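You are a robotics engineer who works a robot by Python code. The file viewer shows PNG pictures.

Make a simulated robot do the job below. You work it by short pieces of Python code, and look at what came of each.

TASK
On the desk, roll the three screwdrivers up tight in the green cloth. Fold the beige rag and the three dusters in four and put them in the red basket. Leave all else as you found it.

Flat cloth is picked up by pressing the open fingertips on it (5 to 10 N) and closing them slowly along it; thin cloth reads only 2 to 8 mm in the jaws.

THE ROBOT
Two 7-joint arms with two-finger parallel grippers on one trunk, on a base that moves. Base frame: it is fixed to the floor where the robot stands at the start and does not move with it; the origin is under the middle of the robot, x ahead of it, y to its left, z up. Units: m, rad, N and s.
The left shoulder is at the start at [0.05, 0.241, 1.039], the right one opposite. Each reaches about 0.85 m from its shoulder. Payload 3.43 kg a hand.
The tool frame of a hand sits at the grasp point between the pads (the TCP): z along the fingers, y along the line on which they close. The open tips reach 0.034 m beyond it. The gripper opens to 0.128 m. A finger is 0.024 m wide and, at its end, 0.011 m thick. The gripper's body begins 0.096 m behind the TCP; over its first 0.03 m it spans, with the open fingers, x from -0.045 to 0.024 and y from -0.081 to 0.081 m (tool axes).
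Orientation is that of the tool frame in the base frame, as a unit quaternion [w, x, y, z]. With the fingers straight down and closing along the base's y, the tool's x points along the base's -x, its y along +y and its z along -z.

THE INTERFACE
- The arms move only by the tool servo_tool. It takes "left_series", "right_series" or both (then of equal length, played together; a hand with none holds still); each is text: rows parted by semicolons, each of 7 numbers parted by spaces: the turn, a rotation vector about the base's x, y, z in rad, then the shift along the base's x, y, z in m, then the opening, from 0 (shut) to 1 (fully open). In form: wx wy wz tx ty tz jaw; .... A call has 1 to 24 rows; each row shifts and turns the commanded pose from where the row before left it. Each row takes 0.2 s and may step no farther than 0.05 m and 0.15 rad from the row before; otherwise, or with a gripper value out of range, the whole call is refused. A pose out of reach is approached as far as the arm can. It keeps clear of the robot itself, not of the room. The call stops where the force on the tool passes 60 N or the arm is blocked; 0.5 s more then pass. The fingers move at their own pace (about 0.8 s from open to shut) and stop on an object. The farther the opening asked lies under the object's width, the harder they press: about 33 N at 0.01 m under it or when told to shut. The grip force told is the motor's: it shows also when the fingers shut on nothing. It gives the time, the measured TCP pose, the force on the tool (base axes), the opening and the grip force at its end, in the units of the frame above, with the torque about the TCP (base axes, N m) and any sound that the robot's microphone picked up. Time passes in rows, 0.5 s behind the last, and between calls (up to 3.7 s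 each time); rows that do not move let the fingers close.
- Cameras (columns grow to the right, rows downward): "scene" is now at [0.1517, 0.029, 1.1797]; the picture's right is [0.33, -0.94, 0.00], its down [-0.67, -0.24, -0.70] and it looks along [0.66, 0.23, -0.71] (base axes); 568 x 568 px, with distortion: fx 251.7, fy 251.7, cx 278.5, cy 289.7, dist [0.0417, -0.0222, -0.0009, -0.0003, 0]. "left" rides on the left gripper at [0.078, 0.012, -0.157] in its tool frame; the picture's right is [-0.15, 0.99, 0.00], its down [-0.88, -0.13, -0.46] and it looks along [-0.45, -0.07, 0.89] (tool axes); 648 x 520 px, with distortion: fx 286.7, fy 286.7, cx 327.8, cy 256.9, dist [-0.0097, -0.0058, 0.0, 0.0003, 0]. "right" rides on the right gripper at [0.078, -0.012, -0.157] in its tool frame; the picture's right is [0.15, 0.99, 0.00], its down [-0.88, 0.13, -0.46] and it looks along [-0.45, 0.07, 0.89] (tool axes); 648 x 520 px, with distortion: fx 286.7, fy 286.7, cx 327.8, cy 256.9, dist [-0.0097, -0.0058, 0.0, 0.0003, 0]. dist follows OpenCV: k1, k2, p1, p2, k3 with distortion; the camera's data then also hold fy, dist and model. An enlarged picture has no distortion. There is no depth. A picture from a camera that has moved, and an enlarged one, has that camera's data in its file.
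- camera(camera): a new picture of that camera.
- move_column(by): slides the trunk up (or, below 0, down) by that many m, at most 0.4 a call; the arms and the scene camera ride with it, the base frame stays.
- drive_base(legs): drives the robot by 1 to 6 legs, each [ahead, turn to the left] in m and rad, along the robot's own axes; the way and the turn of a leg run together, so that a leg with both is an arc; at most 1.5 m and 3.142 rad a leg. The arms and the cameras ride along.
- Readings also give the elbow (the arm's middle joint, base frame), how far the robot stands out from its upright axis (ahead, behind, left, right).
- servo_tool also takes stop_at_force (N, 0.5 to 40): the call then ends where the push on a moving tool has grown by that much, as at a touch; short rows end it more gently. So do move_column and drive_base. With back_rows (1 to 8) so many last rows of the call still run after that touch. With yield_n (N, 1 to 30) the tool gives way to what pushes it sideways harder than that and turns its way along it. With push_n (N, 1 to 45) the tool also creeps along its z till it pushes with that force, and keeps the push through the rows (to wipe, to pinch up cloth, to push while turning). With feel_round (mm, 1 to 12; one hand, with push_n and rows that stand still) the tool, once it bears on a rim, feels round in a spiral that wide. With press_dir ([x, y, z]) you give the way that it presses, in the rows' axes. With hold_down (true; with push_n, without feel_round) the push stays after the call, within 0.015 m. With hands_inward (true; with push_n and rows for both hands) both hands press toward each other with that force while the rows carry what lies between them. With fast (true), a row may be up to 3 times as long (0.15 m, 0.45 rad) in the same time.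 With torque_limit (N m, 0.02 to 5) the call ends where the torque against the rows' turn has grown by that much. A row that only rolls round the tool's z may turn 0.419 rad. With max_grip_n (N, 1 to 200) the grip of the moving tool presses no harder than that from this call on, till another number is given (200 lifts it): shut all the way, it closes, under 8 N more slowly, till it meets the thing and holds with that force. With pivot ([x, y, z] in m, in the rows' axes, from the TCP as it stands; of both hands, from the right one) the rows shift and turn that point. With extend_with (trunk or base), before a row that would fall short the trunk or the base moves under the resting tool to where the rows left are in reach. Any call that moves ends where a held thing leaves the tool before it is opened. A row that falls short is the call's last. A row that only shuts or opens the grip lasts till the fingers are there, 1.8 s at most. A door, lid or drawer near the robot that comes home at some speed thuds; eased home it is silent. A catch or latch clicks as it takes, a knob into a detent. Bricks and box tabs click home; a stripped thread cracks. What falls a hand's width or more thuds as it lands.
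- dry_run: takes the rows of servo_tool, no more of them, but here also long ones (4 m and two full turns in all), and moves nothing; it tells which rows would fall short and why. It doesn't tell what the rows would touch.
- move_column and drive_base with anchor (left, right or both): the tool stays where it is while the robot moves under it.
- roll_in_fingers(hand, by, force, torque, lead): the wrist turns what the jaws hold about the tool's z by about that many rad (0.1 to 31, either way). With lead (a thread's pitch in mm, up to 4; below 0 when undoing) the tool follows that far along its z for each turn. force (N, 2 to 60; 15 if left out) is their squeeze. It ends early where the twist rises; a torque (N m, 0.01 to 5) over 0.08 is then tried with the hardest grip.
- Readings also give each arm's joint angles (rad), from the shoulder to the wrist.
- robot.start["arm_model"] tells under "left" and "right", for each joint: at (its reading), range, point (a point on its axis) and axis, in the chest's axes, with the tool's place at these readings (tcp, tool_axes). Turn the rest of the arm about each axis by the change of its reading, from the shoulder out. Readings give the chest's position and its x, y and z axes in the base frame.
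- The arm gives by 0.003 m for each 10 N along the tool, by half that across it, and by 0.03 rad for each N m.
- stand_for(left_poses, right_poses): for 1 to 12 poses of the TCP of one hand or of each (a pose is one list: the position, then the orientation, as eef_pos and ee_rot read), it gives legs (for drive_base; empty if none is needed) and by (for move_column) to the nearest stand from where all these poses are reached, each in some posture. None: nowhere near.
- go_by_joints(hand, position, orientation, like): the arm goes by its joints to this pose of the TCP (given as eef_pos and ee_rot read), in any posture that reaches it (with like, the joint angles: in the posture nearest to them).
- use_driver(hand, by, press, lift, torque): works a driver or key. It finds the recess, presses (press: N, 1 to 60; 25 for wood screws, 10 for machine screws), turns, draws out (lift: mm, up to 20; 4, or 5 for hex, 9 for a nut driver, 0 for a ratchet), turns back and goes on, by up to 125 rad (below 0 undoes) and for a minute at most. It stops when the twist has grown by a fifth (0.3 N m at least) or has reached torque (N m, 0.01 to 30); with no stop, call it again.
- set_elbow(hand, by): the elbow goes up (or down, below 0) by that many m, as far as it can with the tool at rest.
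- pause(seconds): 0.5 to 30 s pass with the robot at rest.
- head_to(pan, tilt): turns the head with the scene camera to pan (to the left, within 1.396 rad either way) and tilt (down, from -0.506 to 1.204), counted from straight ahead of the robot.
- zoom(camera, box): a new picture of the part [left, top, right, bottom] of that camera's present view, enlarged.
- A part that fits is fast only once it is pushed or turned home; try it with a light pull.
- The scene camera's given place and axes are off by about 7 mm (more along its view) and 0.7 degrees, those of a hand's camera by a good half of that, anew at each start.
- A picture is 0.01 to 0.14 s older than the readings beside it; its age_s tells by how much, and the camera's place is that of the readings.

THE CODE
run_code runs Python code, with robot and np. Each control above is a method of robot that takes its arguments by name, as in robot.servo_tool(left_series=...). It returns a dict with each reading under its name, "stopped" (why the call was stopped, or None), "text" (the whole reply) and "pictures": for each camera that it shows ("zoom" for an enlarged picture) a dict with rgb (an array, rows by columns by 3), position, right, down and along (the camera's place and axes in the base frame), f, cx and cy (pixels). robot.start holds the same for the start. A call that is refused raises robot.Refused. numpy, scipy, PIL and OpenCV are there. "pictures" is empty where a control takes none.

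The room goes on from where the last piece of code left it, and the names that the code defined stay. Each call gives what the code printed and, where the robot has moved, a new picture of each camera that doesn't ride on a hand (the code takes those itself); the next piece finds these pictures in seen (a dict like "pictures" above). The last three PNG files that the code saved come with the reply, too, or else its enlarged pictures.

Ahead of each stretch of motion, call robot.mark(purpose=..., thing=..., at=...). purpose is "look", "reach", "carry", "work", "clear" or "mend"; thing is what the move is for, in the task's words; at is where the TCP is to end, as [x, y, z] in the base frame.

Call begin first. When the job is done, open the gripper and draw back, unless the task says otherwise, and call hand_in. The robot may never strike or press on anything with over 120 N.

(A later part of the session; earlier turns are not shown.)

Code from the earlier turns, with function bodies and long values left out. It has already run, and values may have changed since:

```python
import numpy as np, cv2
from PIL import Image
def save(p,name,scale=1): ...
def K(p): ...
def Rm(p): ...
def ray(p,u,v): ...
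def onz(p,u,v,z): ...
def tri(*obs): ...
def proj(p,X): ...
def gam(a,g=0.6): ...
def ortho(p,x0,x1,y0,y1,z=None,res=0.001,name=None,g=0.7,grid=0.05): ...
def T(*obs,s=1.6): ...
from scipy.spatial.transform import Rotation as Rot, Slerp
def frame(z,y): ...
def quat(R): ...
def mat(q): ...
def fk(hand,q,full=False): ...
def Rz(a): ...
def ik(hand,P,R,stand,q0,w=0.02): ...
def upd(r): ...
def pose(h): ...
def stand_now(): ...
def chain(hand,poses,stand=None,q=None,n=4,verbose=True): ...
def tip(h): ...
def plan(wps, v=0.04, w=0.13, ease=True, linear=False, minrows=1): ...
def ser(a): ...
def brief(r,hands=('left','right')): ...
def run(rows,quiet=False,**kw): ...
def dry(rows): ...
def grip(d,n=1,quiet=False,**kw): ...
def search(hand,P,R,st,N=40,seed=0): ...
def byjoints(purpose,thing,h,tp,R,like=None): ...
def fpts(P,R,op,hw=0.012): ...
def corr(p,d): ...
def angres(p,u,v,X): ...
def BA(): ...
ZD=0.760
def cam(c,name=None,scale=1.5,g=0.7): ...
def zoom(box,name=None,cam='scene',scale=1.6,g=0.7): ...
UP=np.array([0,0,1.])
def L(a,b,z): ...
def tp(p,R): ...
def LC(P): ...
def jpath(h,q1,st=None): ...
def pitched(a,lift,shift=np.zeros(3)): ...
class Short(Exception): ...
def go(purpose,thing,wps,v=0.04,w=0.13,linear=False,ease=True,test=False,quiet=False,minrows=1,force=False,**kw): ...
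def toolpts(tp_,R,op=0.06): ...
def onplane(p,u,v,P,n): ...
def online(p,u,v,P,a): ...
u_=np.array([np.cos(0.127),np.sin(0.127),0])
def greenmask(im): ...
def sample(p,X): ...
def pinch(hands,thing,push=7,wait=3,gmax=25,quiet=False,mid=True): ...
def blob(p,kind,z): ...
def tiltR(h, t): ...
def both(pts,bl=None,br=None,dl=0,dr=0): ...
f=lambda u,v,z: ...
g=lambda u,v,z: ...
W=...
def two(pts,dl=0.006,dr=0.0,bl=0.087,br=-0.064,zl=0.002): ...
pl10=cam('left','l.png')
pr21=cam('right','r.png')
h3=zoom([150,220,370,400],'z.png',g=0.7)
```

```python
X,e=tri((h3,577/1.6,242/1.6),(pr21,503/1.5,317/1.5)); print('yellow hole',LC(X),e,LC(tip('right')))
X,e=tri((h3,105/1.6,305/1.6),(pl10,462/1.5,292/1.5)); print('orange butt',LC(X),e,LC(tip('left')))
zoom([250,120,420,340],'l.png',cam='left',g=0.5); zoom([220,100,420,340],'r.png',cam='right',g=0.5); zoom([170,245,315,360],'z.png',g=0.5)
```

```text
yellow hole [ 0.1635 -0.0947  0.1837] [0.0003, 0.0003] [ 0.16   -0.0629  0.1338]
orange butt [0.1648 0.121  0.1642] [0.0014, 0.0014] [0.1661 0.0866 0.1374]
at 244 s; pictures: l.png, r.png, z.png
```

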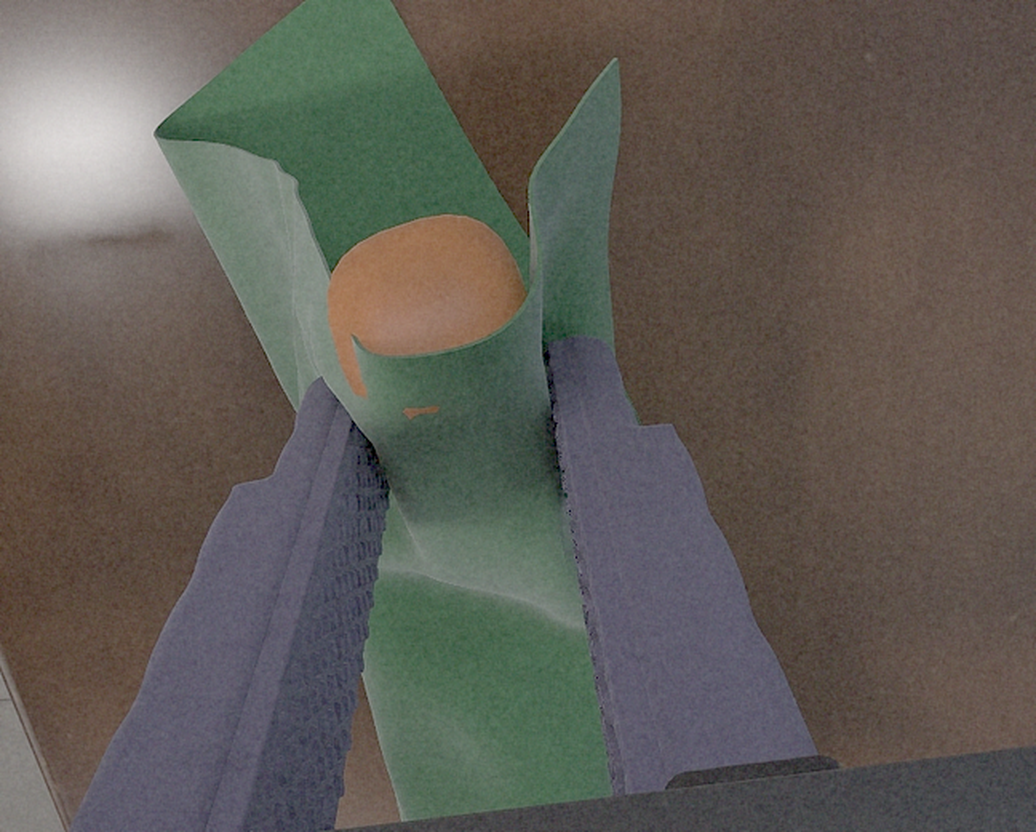

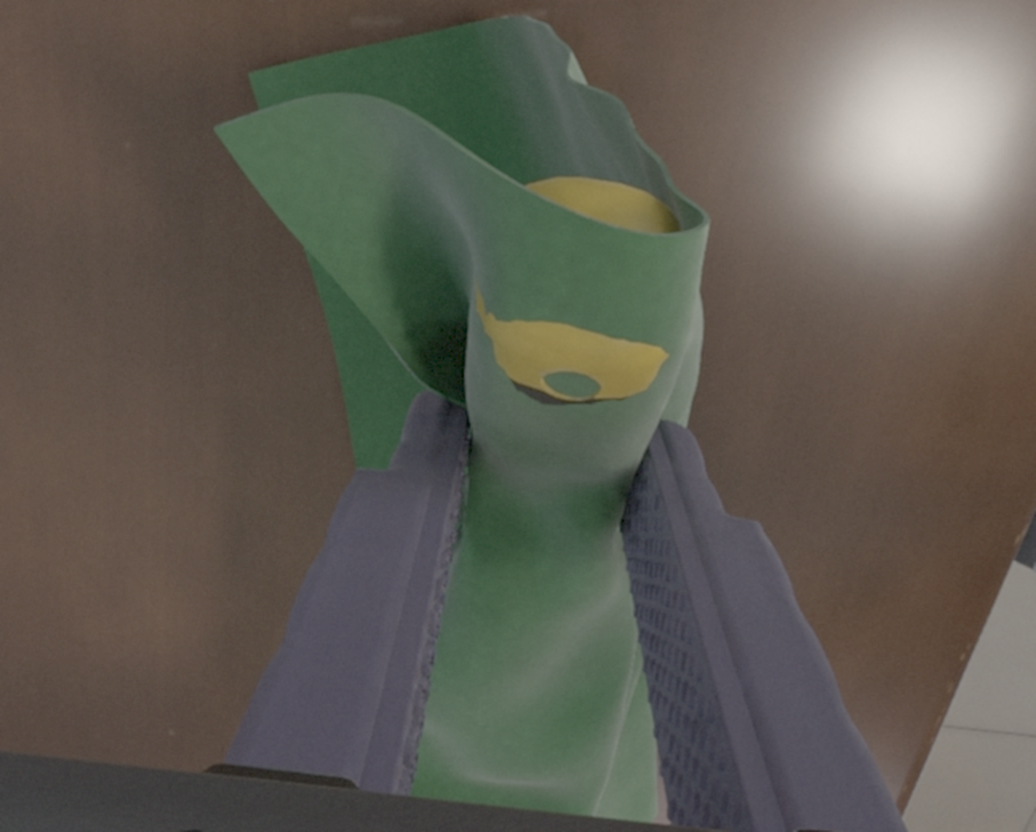

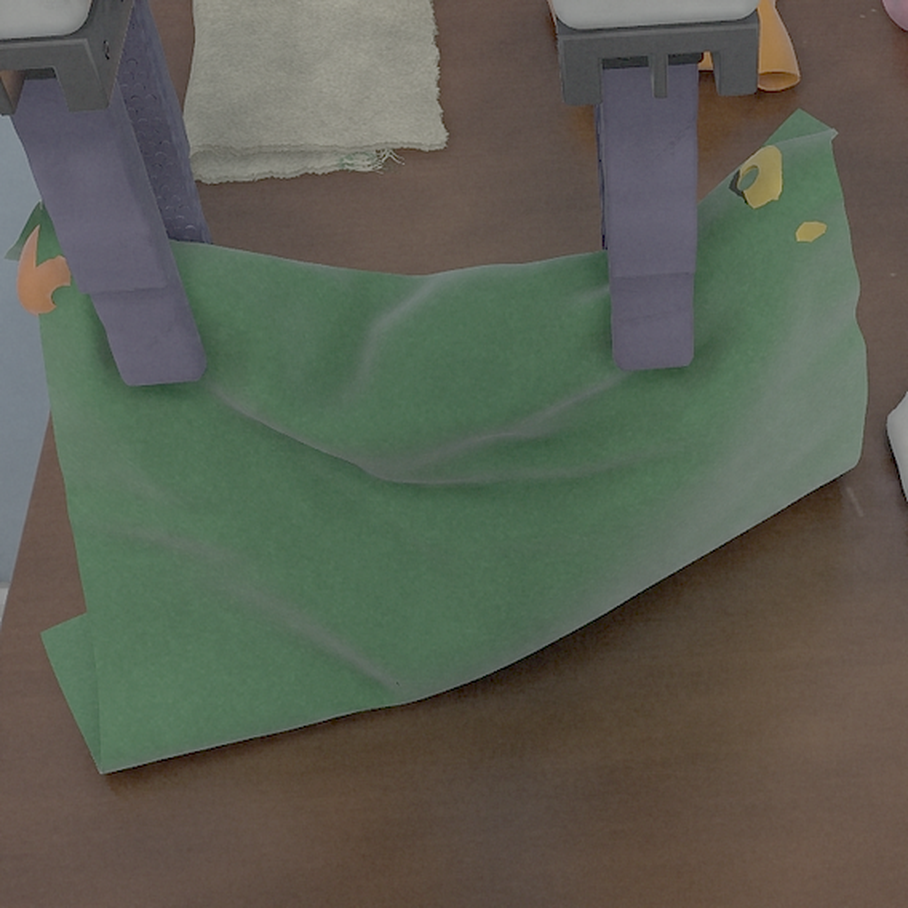

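```python
def leanR(h,t,l):
    # l>0: wrist leans outward
    s=-1 if h=='left' else 1
    return Rot.from_rotvec(u_*l*s).as_matrix()@tiltR(h,t)
print(leanR('left',0,0.5)[:,2],leanR('right',0,0.5)[:,2])
W={'left':[(L(0.15,0.084,0.135),leanR('left',0,0.3),None),(L(0.125,0.080,0.095),leanR('left',0,0.5),None),(L(0.085,0.080,0.045),leanR('left',0,0.5),None),(L(0.05,0.080,0.016),leanR('left',0,0.5),None)],
   'right':[(L(0.15,-0.062,0.132),leanR('right',0,0.35),None),(L(0.125,-0.060,0.092),leanR('right',0,0.58),None),(L(0.085,-0.060,0.042),leanR('right',0,0.58),None),(L(0.05,-0.060,0.015),leanR('right',0,0.58),None)]}
r=go('mend','green cloth',W,v=0.016,w=0.09)
pl10=cam('left','l.png'); pr21=cam('right','r.png'); h3=zoom([150,250,370,430],'z.png',g=0.7)
```

```text
[ 0.0607 -0.4756 -0.8776] [-0.0607  0.4756 -0.8776]
left tip [0.5501 0.5893 0.7815] z [ 0.08 -0.48 -0.87] y [0.99 0.14 0.01] F [4.5, 4.2, 9.7] open 0.0332 grip 17.1 q [ 1.45  0.99 -1.82  2.04  1.63 -0.84 -0.6 ] elb [0.351, 0.945, 1.104]
right tip [0.5644 0.4472 0.775 ] z [-0.06  0.54 -0.84] y [-0.99 -0.12 -0.  ] F [0.7, -5.1, 1.8] open 0.0333 grip 18.0 q [ 1.27  0.79 -1.64  1.97  1.51 -0.86 -0.47] elb [0.495, 0.019, 1.059]
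t 247.8 stopped None chest z 1.1306 ["left joints allow a turn about the tool's z of: [2.269, -3.84]", "right joints allow a turn about the tool's z of: [3.491, -2.443]", 'stops so far: 2']
at 249 s; pictures: scene, l.png, r.png, z.png
```

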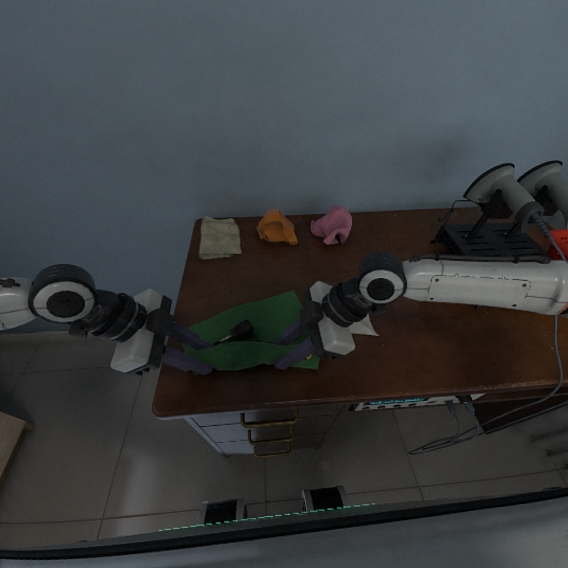

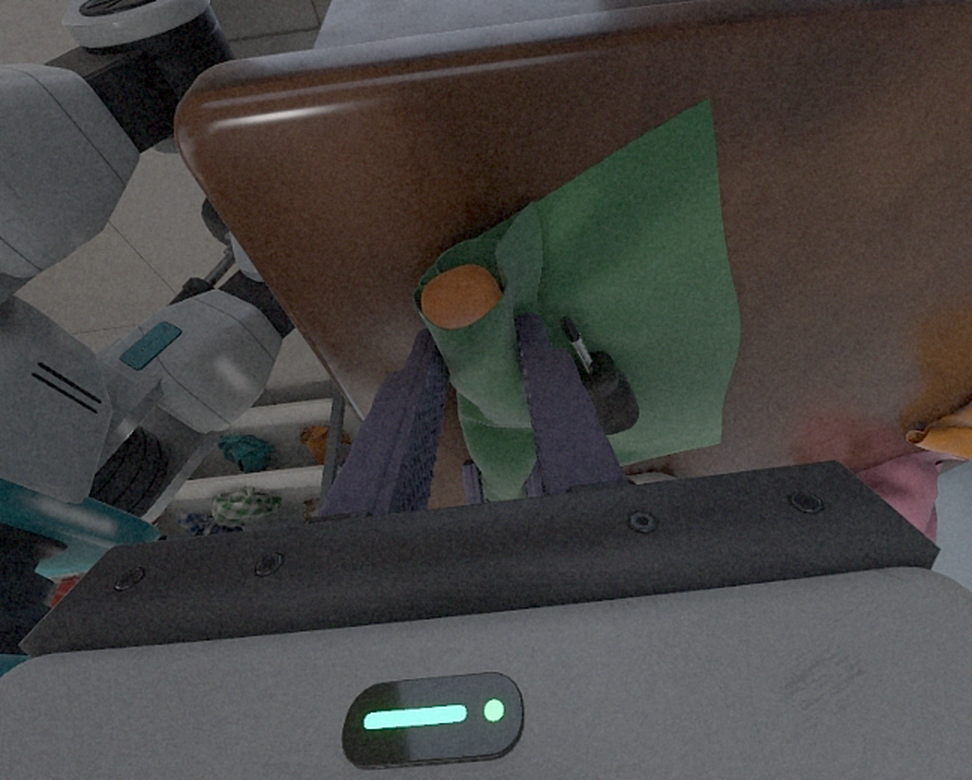

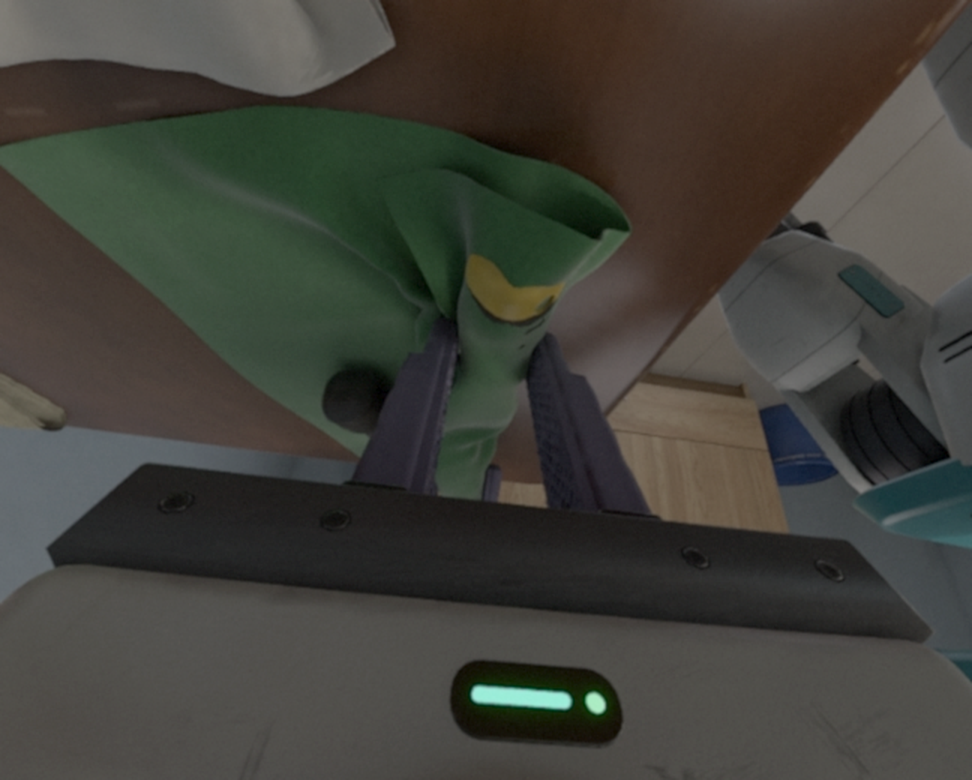

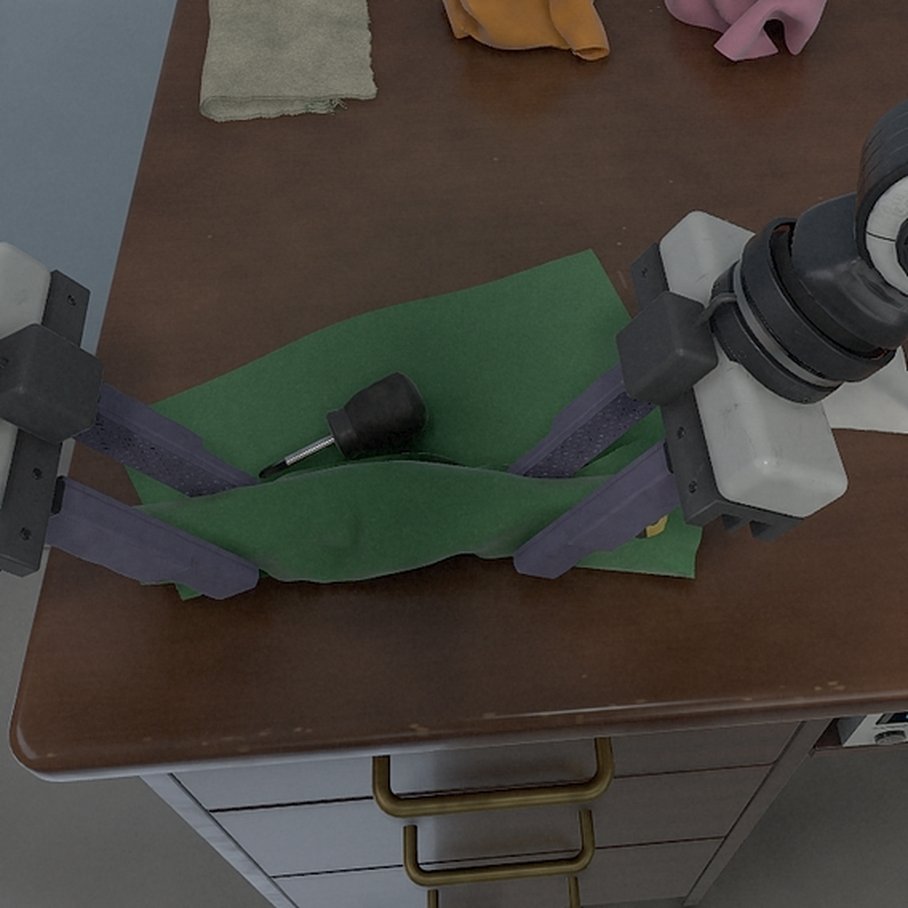

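```python
print(pose('left'),pose('right'))
print(tip('left'),tip('right'))
pz=zoom([150,240,400,420],'z.png')
pl=cam('left','l.png'); pr=cam('right','r.png')
```

```text
(array([0.5474, 0.6056, 0.8112]), array([[-0.1211,  0.9896,  0.0781],
       [ 0.8652,  0.1438, -0.4804],
       [-0.4866,  0.0093, -0.8736]])) (array([0.5666, 0.4287, 0.8035]), array([[ 0.103 , -0.9926, -0.0646],
       [-0.8307, -0.1215,  0.5432],
       [-0.547 , -0.0023, -0.8371]]))
[0.5501 0.5893 0.7815] [0.5644 0.4472 0.775 ]
at 254 s; pictures: z.png, l.png, r.png
```

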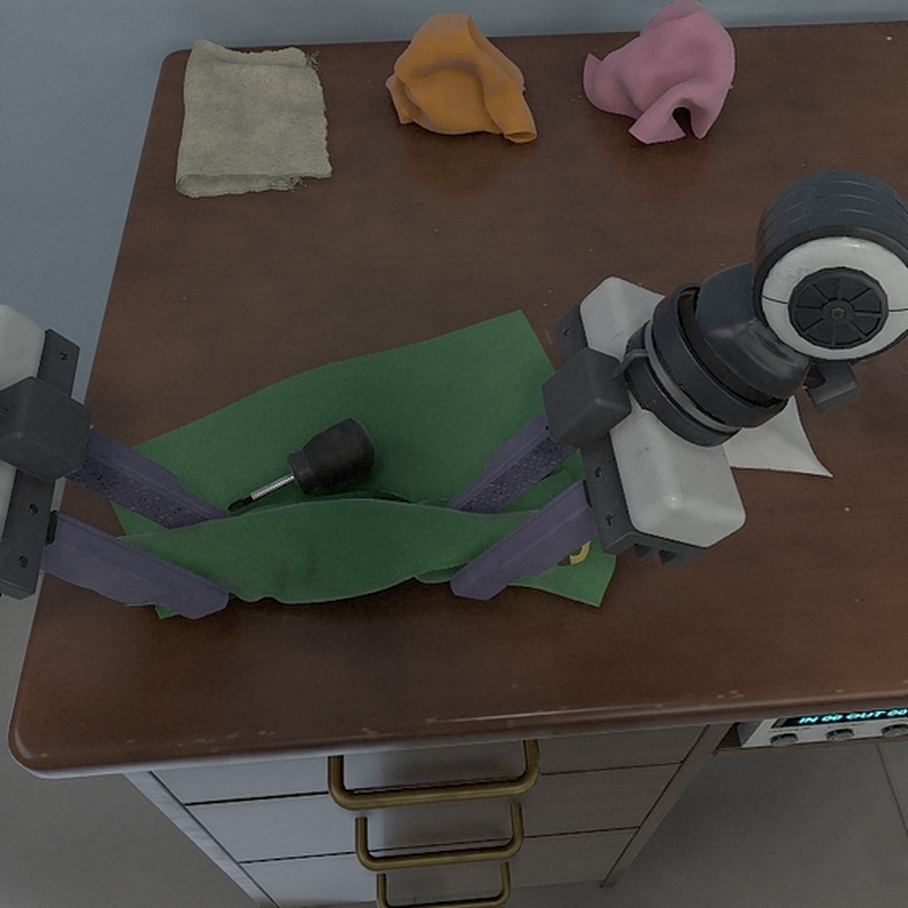

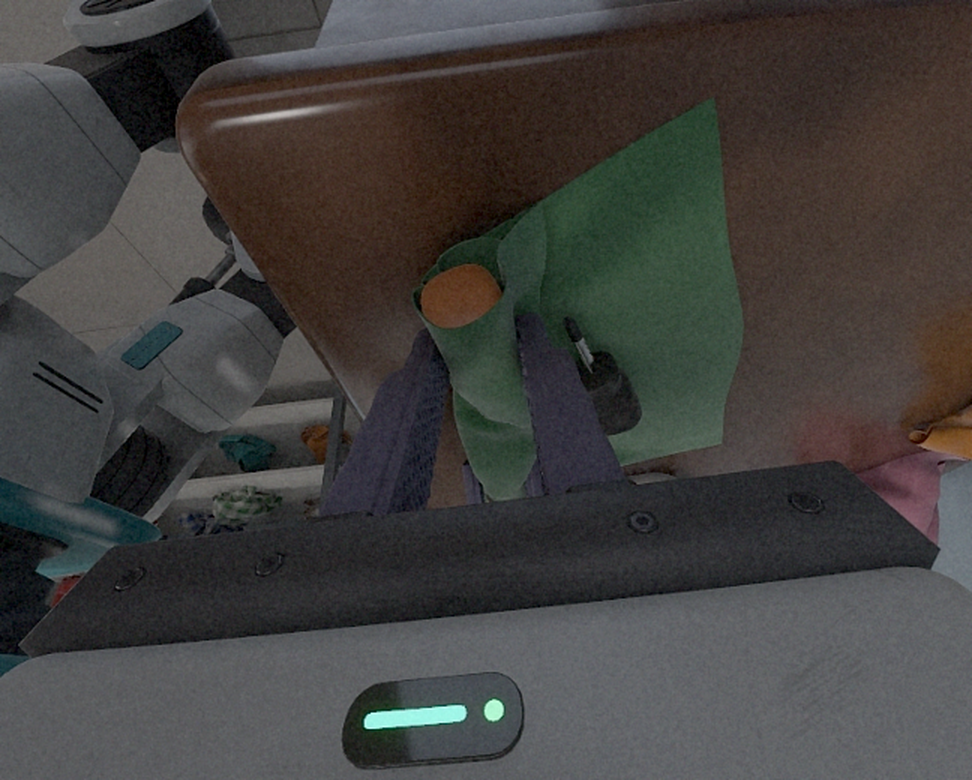

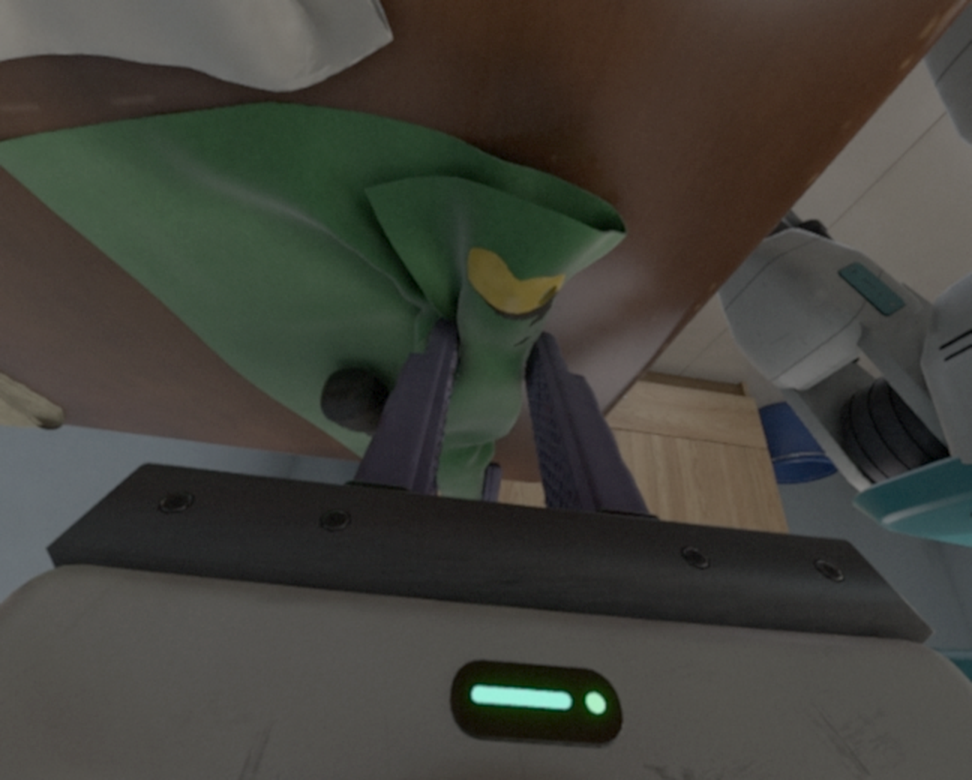

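```python
S=1.5
for n,(u,v) in dict(farL=(715,99),e1=(540,200),e2=(440,260),farR=(722,443),farM=(742,310),stubTip=(570,320)).items(): print('L',n,onz(pl,u/S,v/S,ZD))
for n,(u,v) in dict(farR=(0,145),e1=(270,102),e2=(500,160),fold=(622,222),flapC=(366,189),farL=(370,455)).items(): print('R',n,onz(pr,u/S,v/S,ZD))
print('obutt',tri((pl,460/S,295/S),(pz,165/1.6,600/1.6)))
print('ybutt',tri((pr,510/S,282/S),(pz,578/1.6,553/1.6)))
for n,(u,v) in dict(farR=(521,311),fold=(600,606),l1=(160,617),l2=(127,604),l3=(135,443),m=(270,600),m2=(415,580)).items(): print('S',n,onz(pz,u/1.6,v/1.6,ZD))
zl=zoom([230,100,440,310],'zl.png',cam='left'); zr=zoom([220,90,440,310],'zr.png',cam='right')
z2=zoom([175,300,335,400],'z2.png')
```

```text
L farL [0.6272 0.6833 0.76  ]
L e1 [0.5732 0.6487 0.76  ]
L e2 [0.5328 0.622  0.76  ]
L farR [0.7599 0.4114 0.76  ]
L farM [0.6896 0.5808 0.76  ]
L stubTip [0.5967 0.5797 0.76  ]
R farR [0.7535 0.4107 0.76  ]
R e1 [0.6538 0.369  0.76  ]
R e2 [0.5823 0.3666 0.76  ]
R fold [0.5337 0.3762 0.76  ]
R flapC [0.6251 0.3909 0.76  ]
R farL [0.6216 0.6684 0.76  ]
obutt (array([0.5364, 0.6147, 0.7715]), [0.0044, 0.0044])
ybutt (array([0.565 , 0.3878, 0.7854]), [0.0064, 0.0064])
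S farR [0.7584 0.4124 0.76  ]
S fold [0.539 0.371 0.76 ]
S l1 [0.5267 0.62   0.76  ]
S l2 [0.5338 0.6405 0.76  ]
S l3 [0.6404 0.6632 0.76  ]
S m [0.5381 0.5595 0.76  ]
S m2 [0.552  0.4773 0.76  ]
at 258 s; pictures: zl.png, zr.png, z2.png
```

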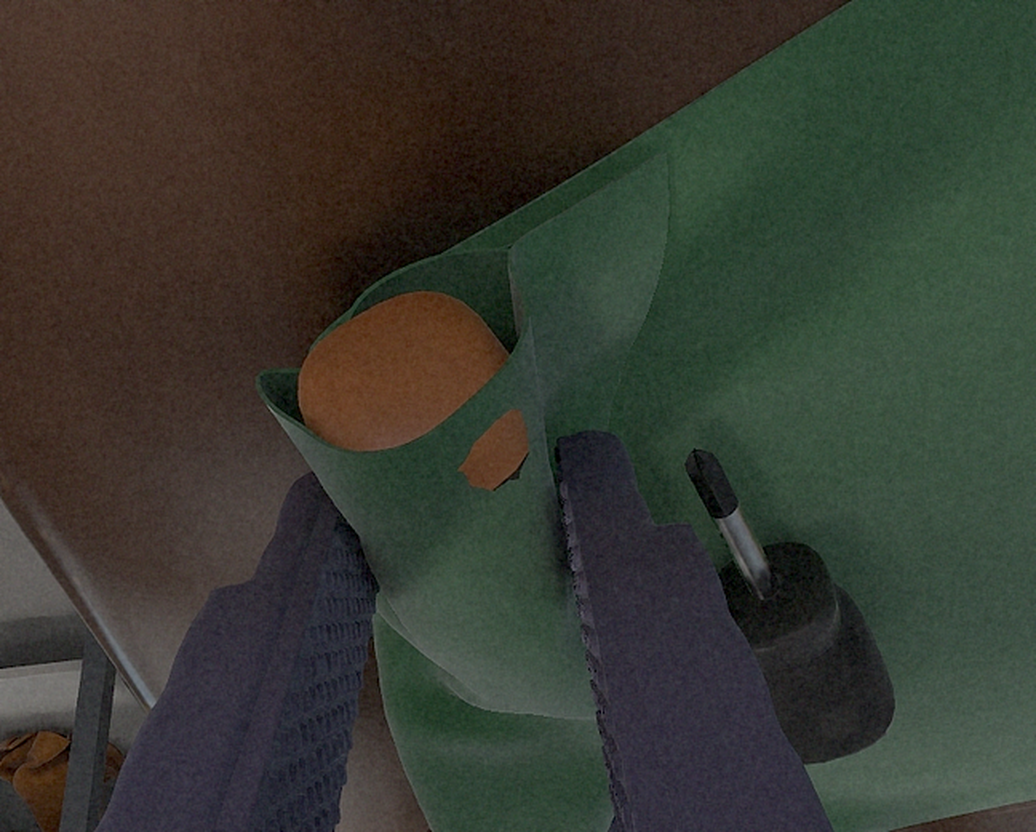

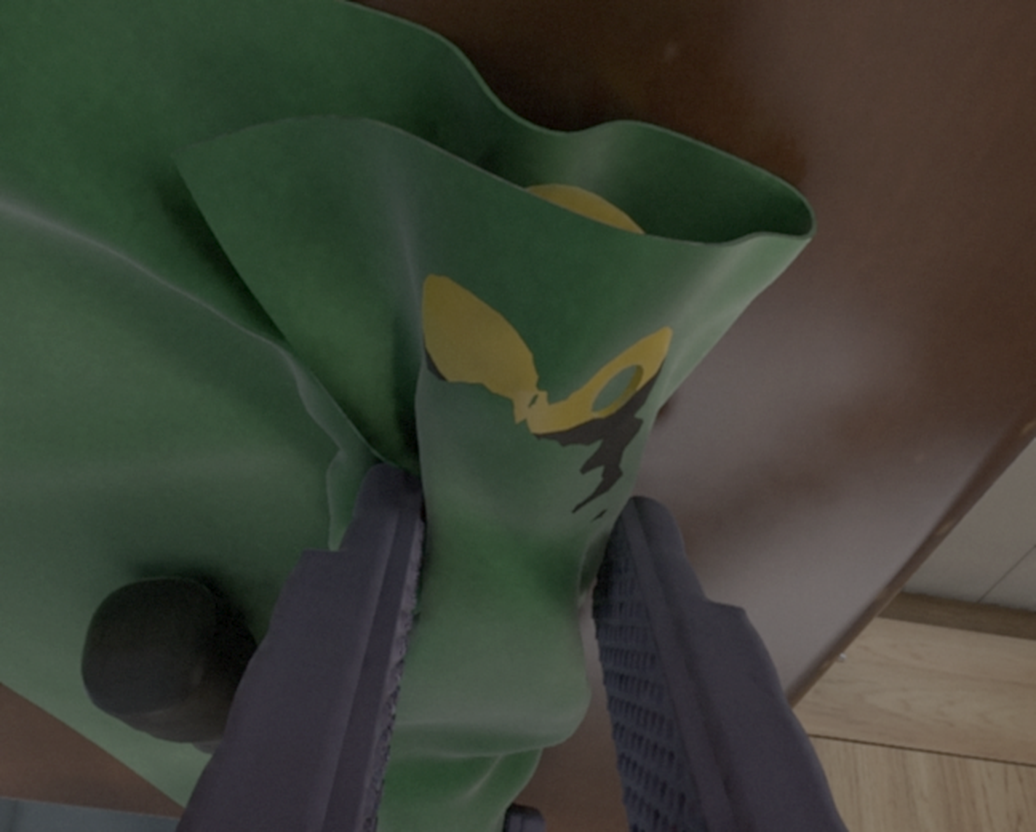

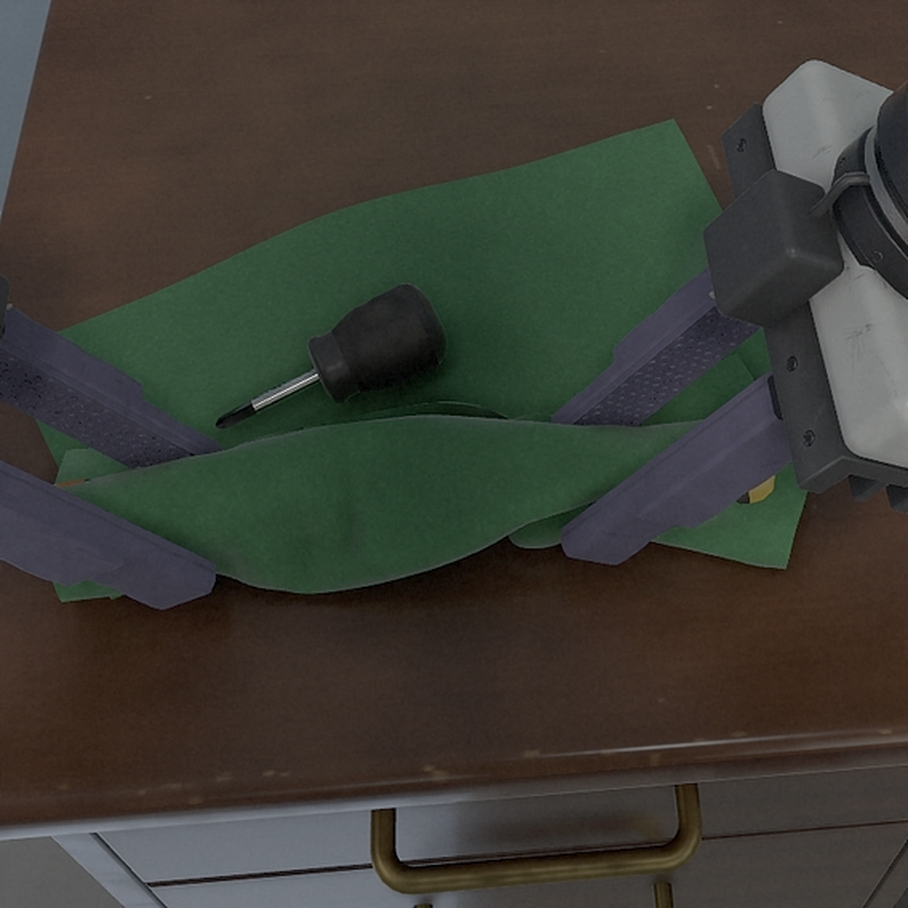

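```python
def back(h,d): 
    P,R=pose(h); return tip(h)-d*R[:,2]
tl,tr=tip('left'),tip('right')
go('mend','green cloth',{'left':[(tl+[0,0,0.002],None,0.05),(back('left',0.002)+[0,0,0.002],None,0.052)],'right':[(tr,None,0.05),(back('right',0.002),None,0.052)]},minrows=3,max_grip_n=200,quiet=True)
r=go('mend','green cloth',{'left':[(back('left',0.04),None,None),(L(0.085,0.13,0.11),leanR('left',0,0.15),0.04)],'right':[(back('right',0.04),None,None),(L(0.085,-0.13,0.11),leanR('right',0,0.15),0.04)]},v=[0.02,0.035])
pz=zoom([175,280,345,410],'z.png'); pl=cam('left','l.png'); pr=cam('right','r.png')
```

```text
left tip [0.5756 0.6428 0.8712] z [ 0.02 -0.15 -0.99] y [ 0.99  0.13 -0.  ] F [-1.1, 1.0, -1.0] open 0.0396 grip 0.1 q [ 1.74  0.85 -1.76  1.95  1.72 -1.34 -0.48] elb [0.388, 0.92, 1.166]
right tip [0.6082 0.3848 0.8706] z [-0.02  0.15 -0.99] y [-0.99 -0.12  0.  ] F [0.5, -0.3, -0.7] open 0.0417 grip 0.1 q [ 1.6   0.65 -1.6   1.89  1.65 -1.41 -0.35] elb [0.527, 0.056, 1.141]
t 261.6 stopped None chest z 1.1332 ["left joints allow a turn about the tool's z of: [2.443, -3.491]", "right joints allow a turn about the tool's z of: [3.316, -2.618]", 'stops so far: 2']
at 262 s; pictures: scene, z.png, l.png, r.png
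```

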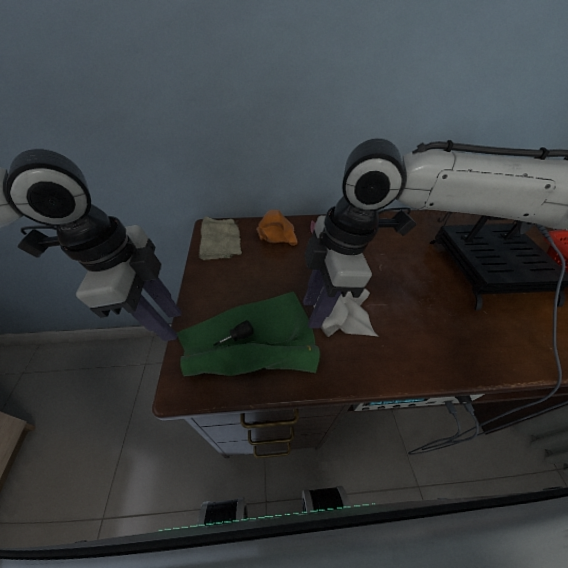

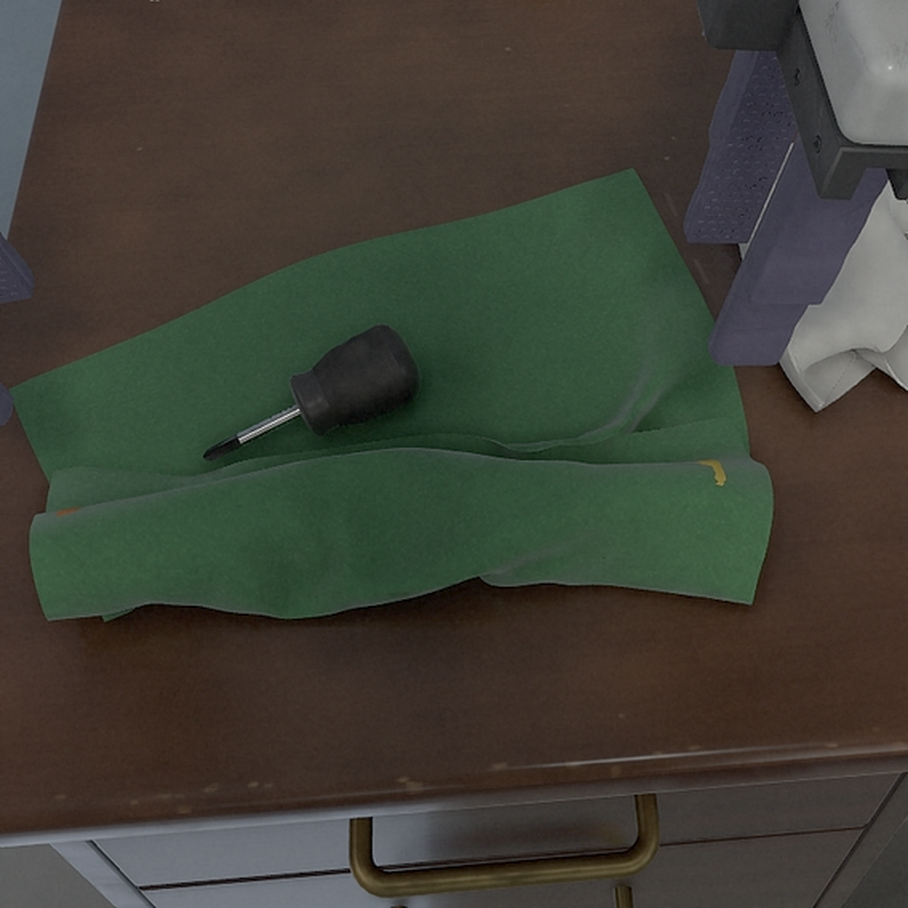

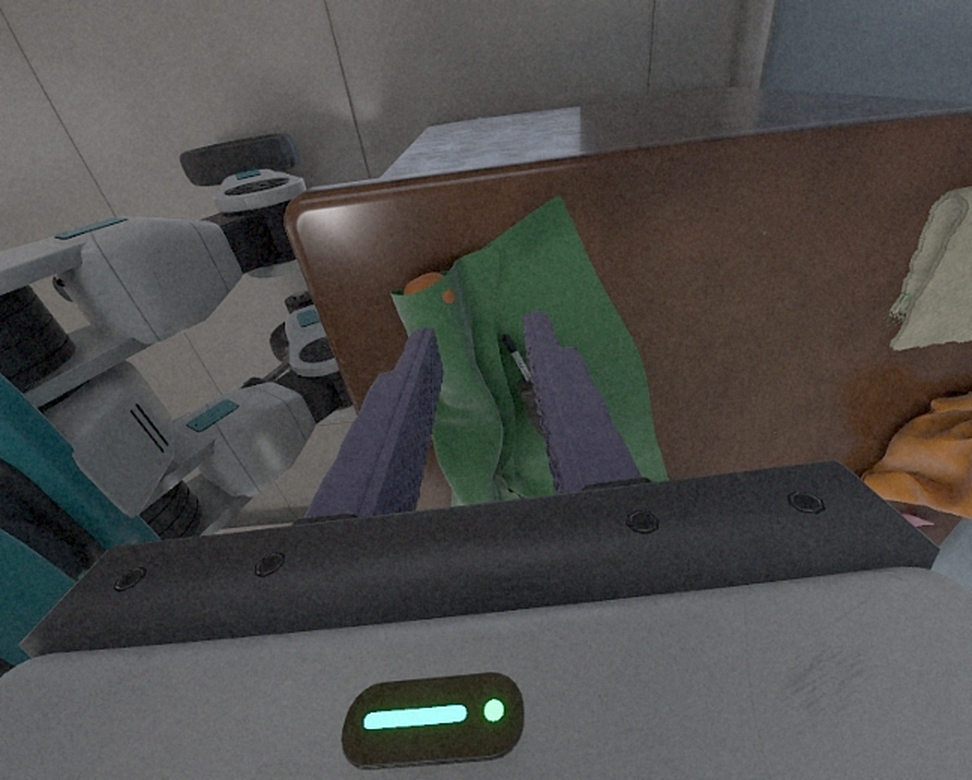

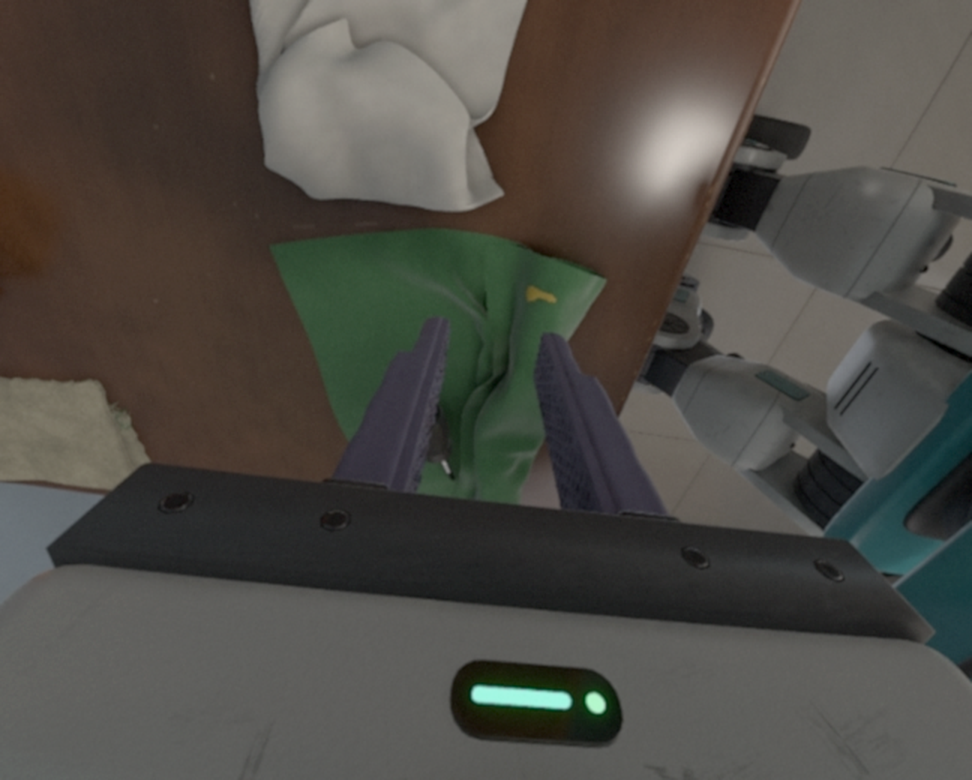

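```python
zl=zoom([240,150,420,340],'zl.png',cam='left',g=0.55); zr=zoom([250,140,430,330],'zr.png',cam='right',g=0.55)
_=ortho(pz,0.48,0.80,0.33,0.72,res=0.0004,name='o.png',g=0.6)
```

```text
at 262 s; pictures: zl.png, zr.png, o.png
```

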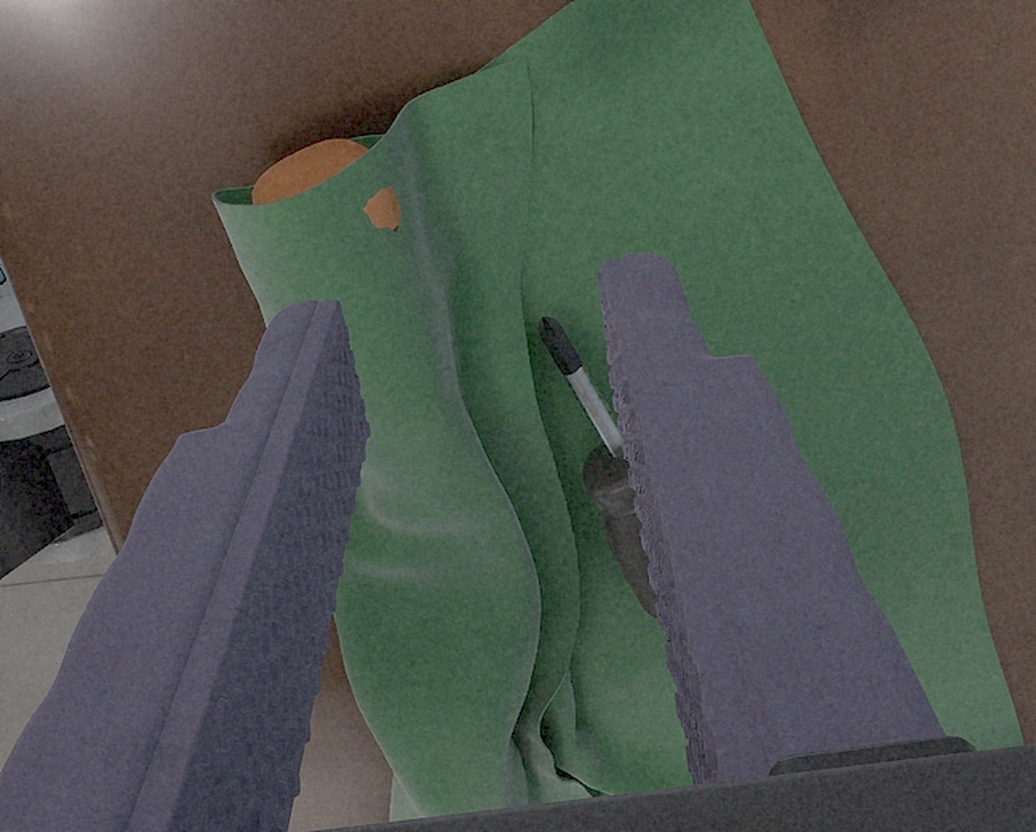

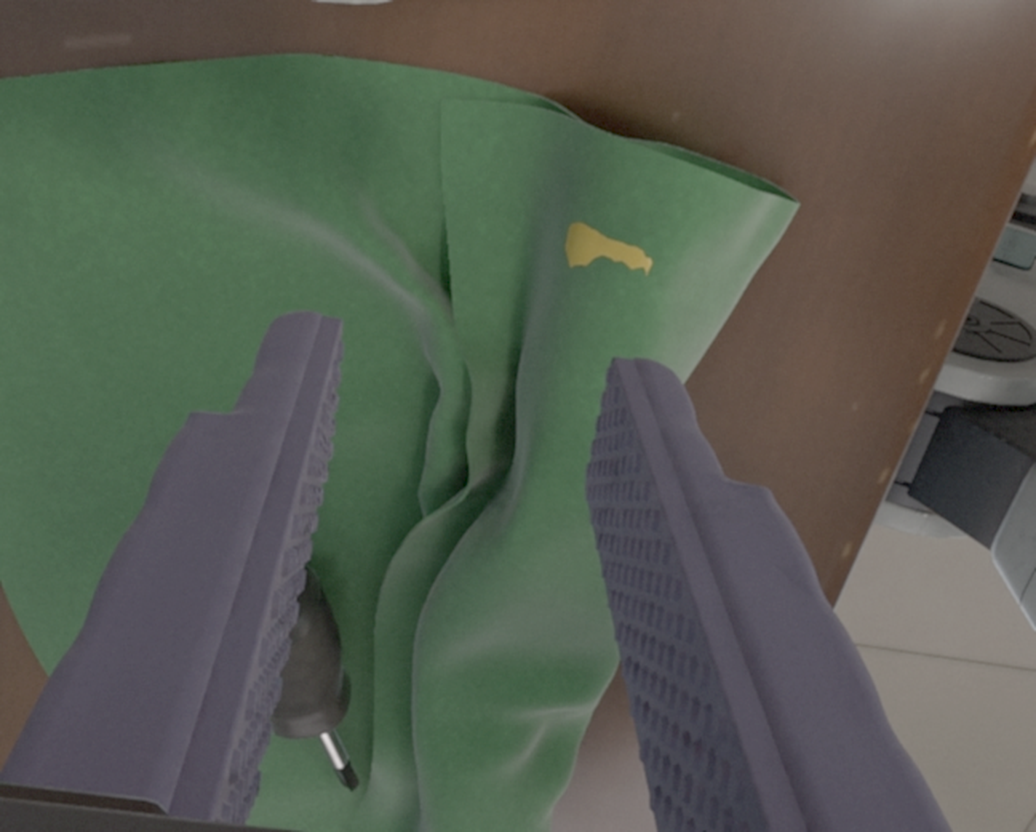

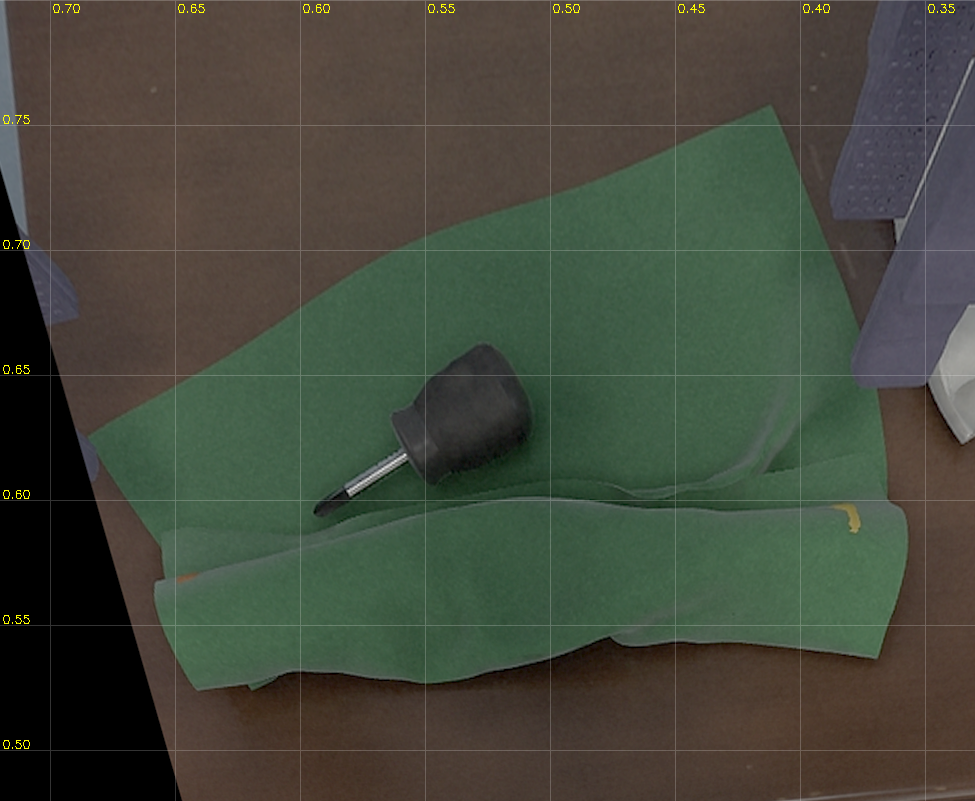

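```python
z2=zoom([200,325,290,385],'z2.png',g=0.5)
def curve3d(pA,ptsA,pB,ptsB,sA=1.6,sB=1.6):
    B=np.array(ptsB,float)/sB; t=np.linspace(0,len(B)-1,200); Bi=np.stack([np.interp(t,np.arange(len(B)),B[:,k]) for k in (0,1)],1)
    out=[]
    for u,v in ptsA:
        zs=np.arange(0.755,0.83,0.0005); X=np.array([onz(pA,u/sA,v/sA,z) for z in zs]); uv=proj(pB,X)
        d=np.linalg.norm(uv[:,None]-Bi[None],axis=2).min(1); i=d.argmin(); out.append(X[i]); print(X[i].round(4),round(d[i],1))
    return np.array(out)
sE=[(50,466),(130,472),(200,474),(250,460),(300,449),(370,440),(430,434),(490,438),(520,452),(580,443),(640,430),(740,421)]
print('edge L'); _=curve3d(zl,[(528,60),(530,200),(522,300),(535,420),(560,500),(577,570),(578,640),(560,690),(543,720)],pz,sE)
print('edge R'); _=curve3d(zr,[(443,102),(448,280),(468,400),(468,485),(420,522),(388,570),(376,640),(372,740)],pz,sE)
sT=[(35,515),(100,503),(200,482),(280,463),(340,452),(400,448),(460,455),(520,461),(600,462),(700,460)]
print('top L'); _=curve3d(zl,[(440,280),(462,400),(505,490),(535,560),(538,640),(520,710)],pz,sT)
print('top R'); _=curve3d(zr,[(520,380),(512,470),(460,545),(422,610),(413,700)],pz,sT)
print('stubby',T((pz,203,458),(zl,543,318)),T((pz,299,409),(zl,620,455)))
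```

```text
edge L
[0.5877 0.6543 0.763 ] 0.3
[0.5882 0.6182 0.7575] 0.4
[0.5858 0.5936 0.763 ] 0.6
[0.5886 0.5639 0.7735] 0.4
[0.5954 0.5367 0.7725] 0.2
[0.6006 0.5096 0.7705] 0.2
[0.6014 0.482  0.7705] 0.2
[0.5963 0.4588 0.7685] 0.5
[0.5904 0.4579 0.78  ] 0.5
edge R
[0.6189 0.3727 0.7565] 0.3
[0.6074 0.4095 0.7695] 0.7
[0.5954 0.4342 0.78  ] 0.5
[0.5891 0.4567 0.7825] 0.1
[0.5974 0.4749 0.7775] 0.5
[0.6012 0.4971 0.772 ] 0.0
[0.5985 0.5243 0.7705] 0.5
[0.5904 0.5644 0.7705] 0.5
top L
[0.5662 0.6098 0.7825] 0.4
[0.5702 0.5803 0.7885] 0.6
[0.5802 0.5511 0.7865] 0.1
[0.5881 0.5231 0.7815] 0.3
[0.589  0.4896 0.778 ] 0.3
[0.5833 0.4685 0.7855] 0.3
top R
[0.585  0.4245 0.7815] 1.0
[0.581  0.4449 0.7895] 0.5
[0.586 0.476 0.782] 0.2
[0.5897 0.5027 0.779 ] 0.5
[0.5851 0.5299 0.786 ] 0.4
stubby (array([0.5904, 0.5917, 0.7687]), [0.0006, 0.0006]) (array([0.6103, 0.554 , 0.7757]), [0.0007, 0.0007])
at 262 s; pictures: z2.png
```

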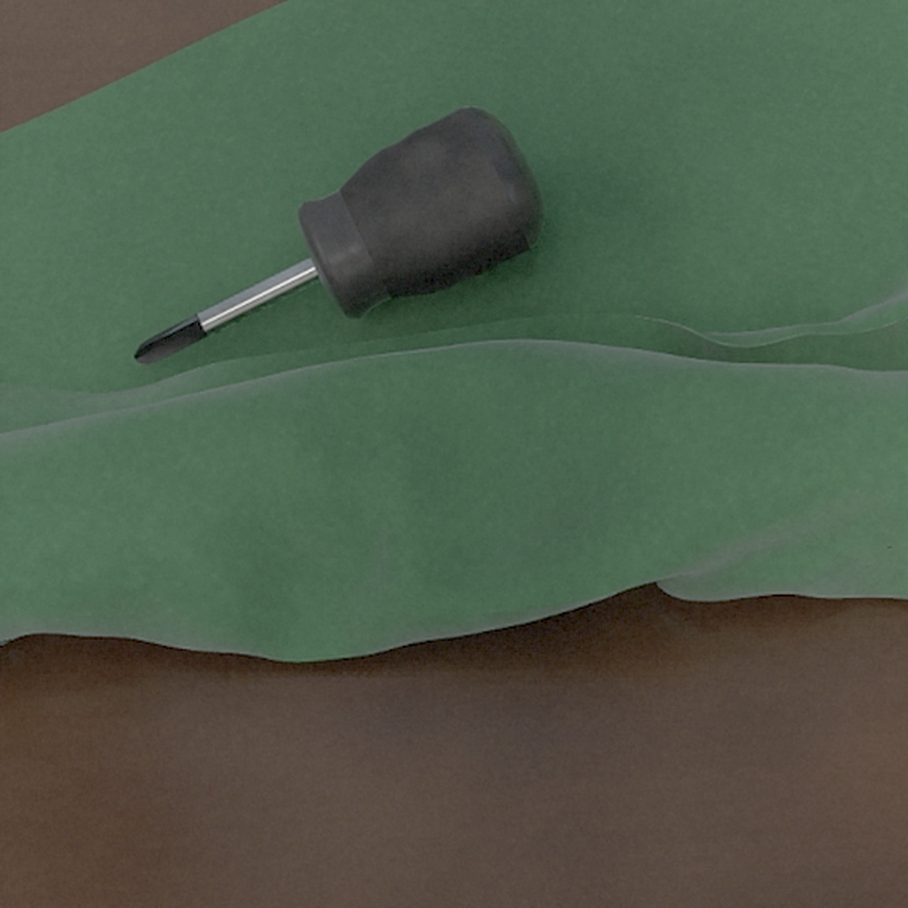

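```python
d=np.array([0.467,-0.884,0]); c=np.array([0.6103,0.554,0])+0.031*d; yv=np.array([0.884,0.467,0])
Rs=frame(-UP,yv)
r=go('mend','stubby screwdriver',{'left':[(c+[0,0.01,0.845],Rs,0.05),(c+[0,0,0.812],Rs,0.05)]},v=[0.04,0.02])
pl=cam('left','l.png'); zl=zoom([250,150,420,330],'zl.png',cam='left',g=0.55)
z2=zoom([200,325,290,385],'z2.png',g=0.5)
im=Image.open('zl.png').convert('RGB'); from PIL import ImageDraw
dr=ImageDraw.Draw(im)
for s_ in (-1,1):
    for e in (-0.012,0.012):
        u,v=proj(zl,c+[0,0,0.773]+s_*0.025*yv+e*d)[0]*1.6; dr.ellipse([u-4,v-4,u+4,v+4],outline='red')
im.save('zl.png')
```

```text
left tip [0.6244 0.5268 0.8108] z [ 0.  0. -1.] y [0.89 0.46 0.  ] F [0.1, 1.5, 1.5] open 0.0495 grip 0.2 q [ 1.66  0.3  -1.84  1.58  1.65 -1.33  0.06] elb [0.488, 0.784, 1.151]
t 263.5 stopped None chest z 1.1309 ["left joints allow a turn about the tool's z of: [2.967, -2.967]", 'stops so far: 2']
at 263 s; pictures: scene, l.png, z2.png, zl.png
```

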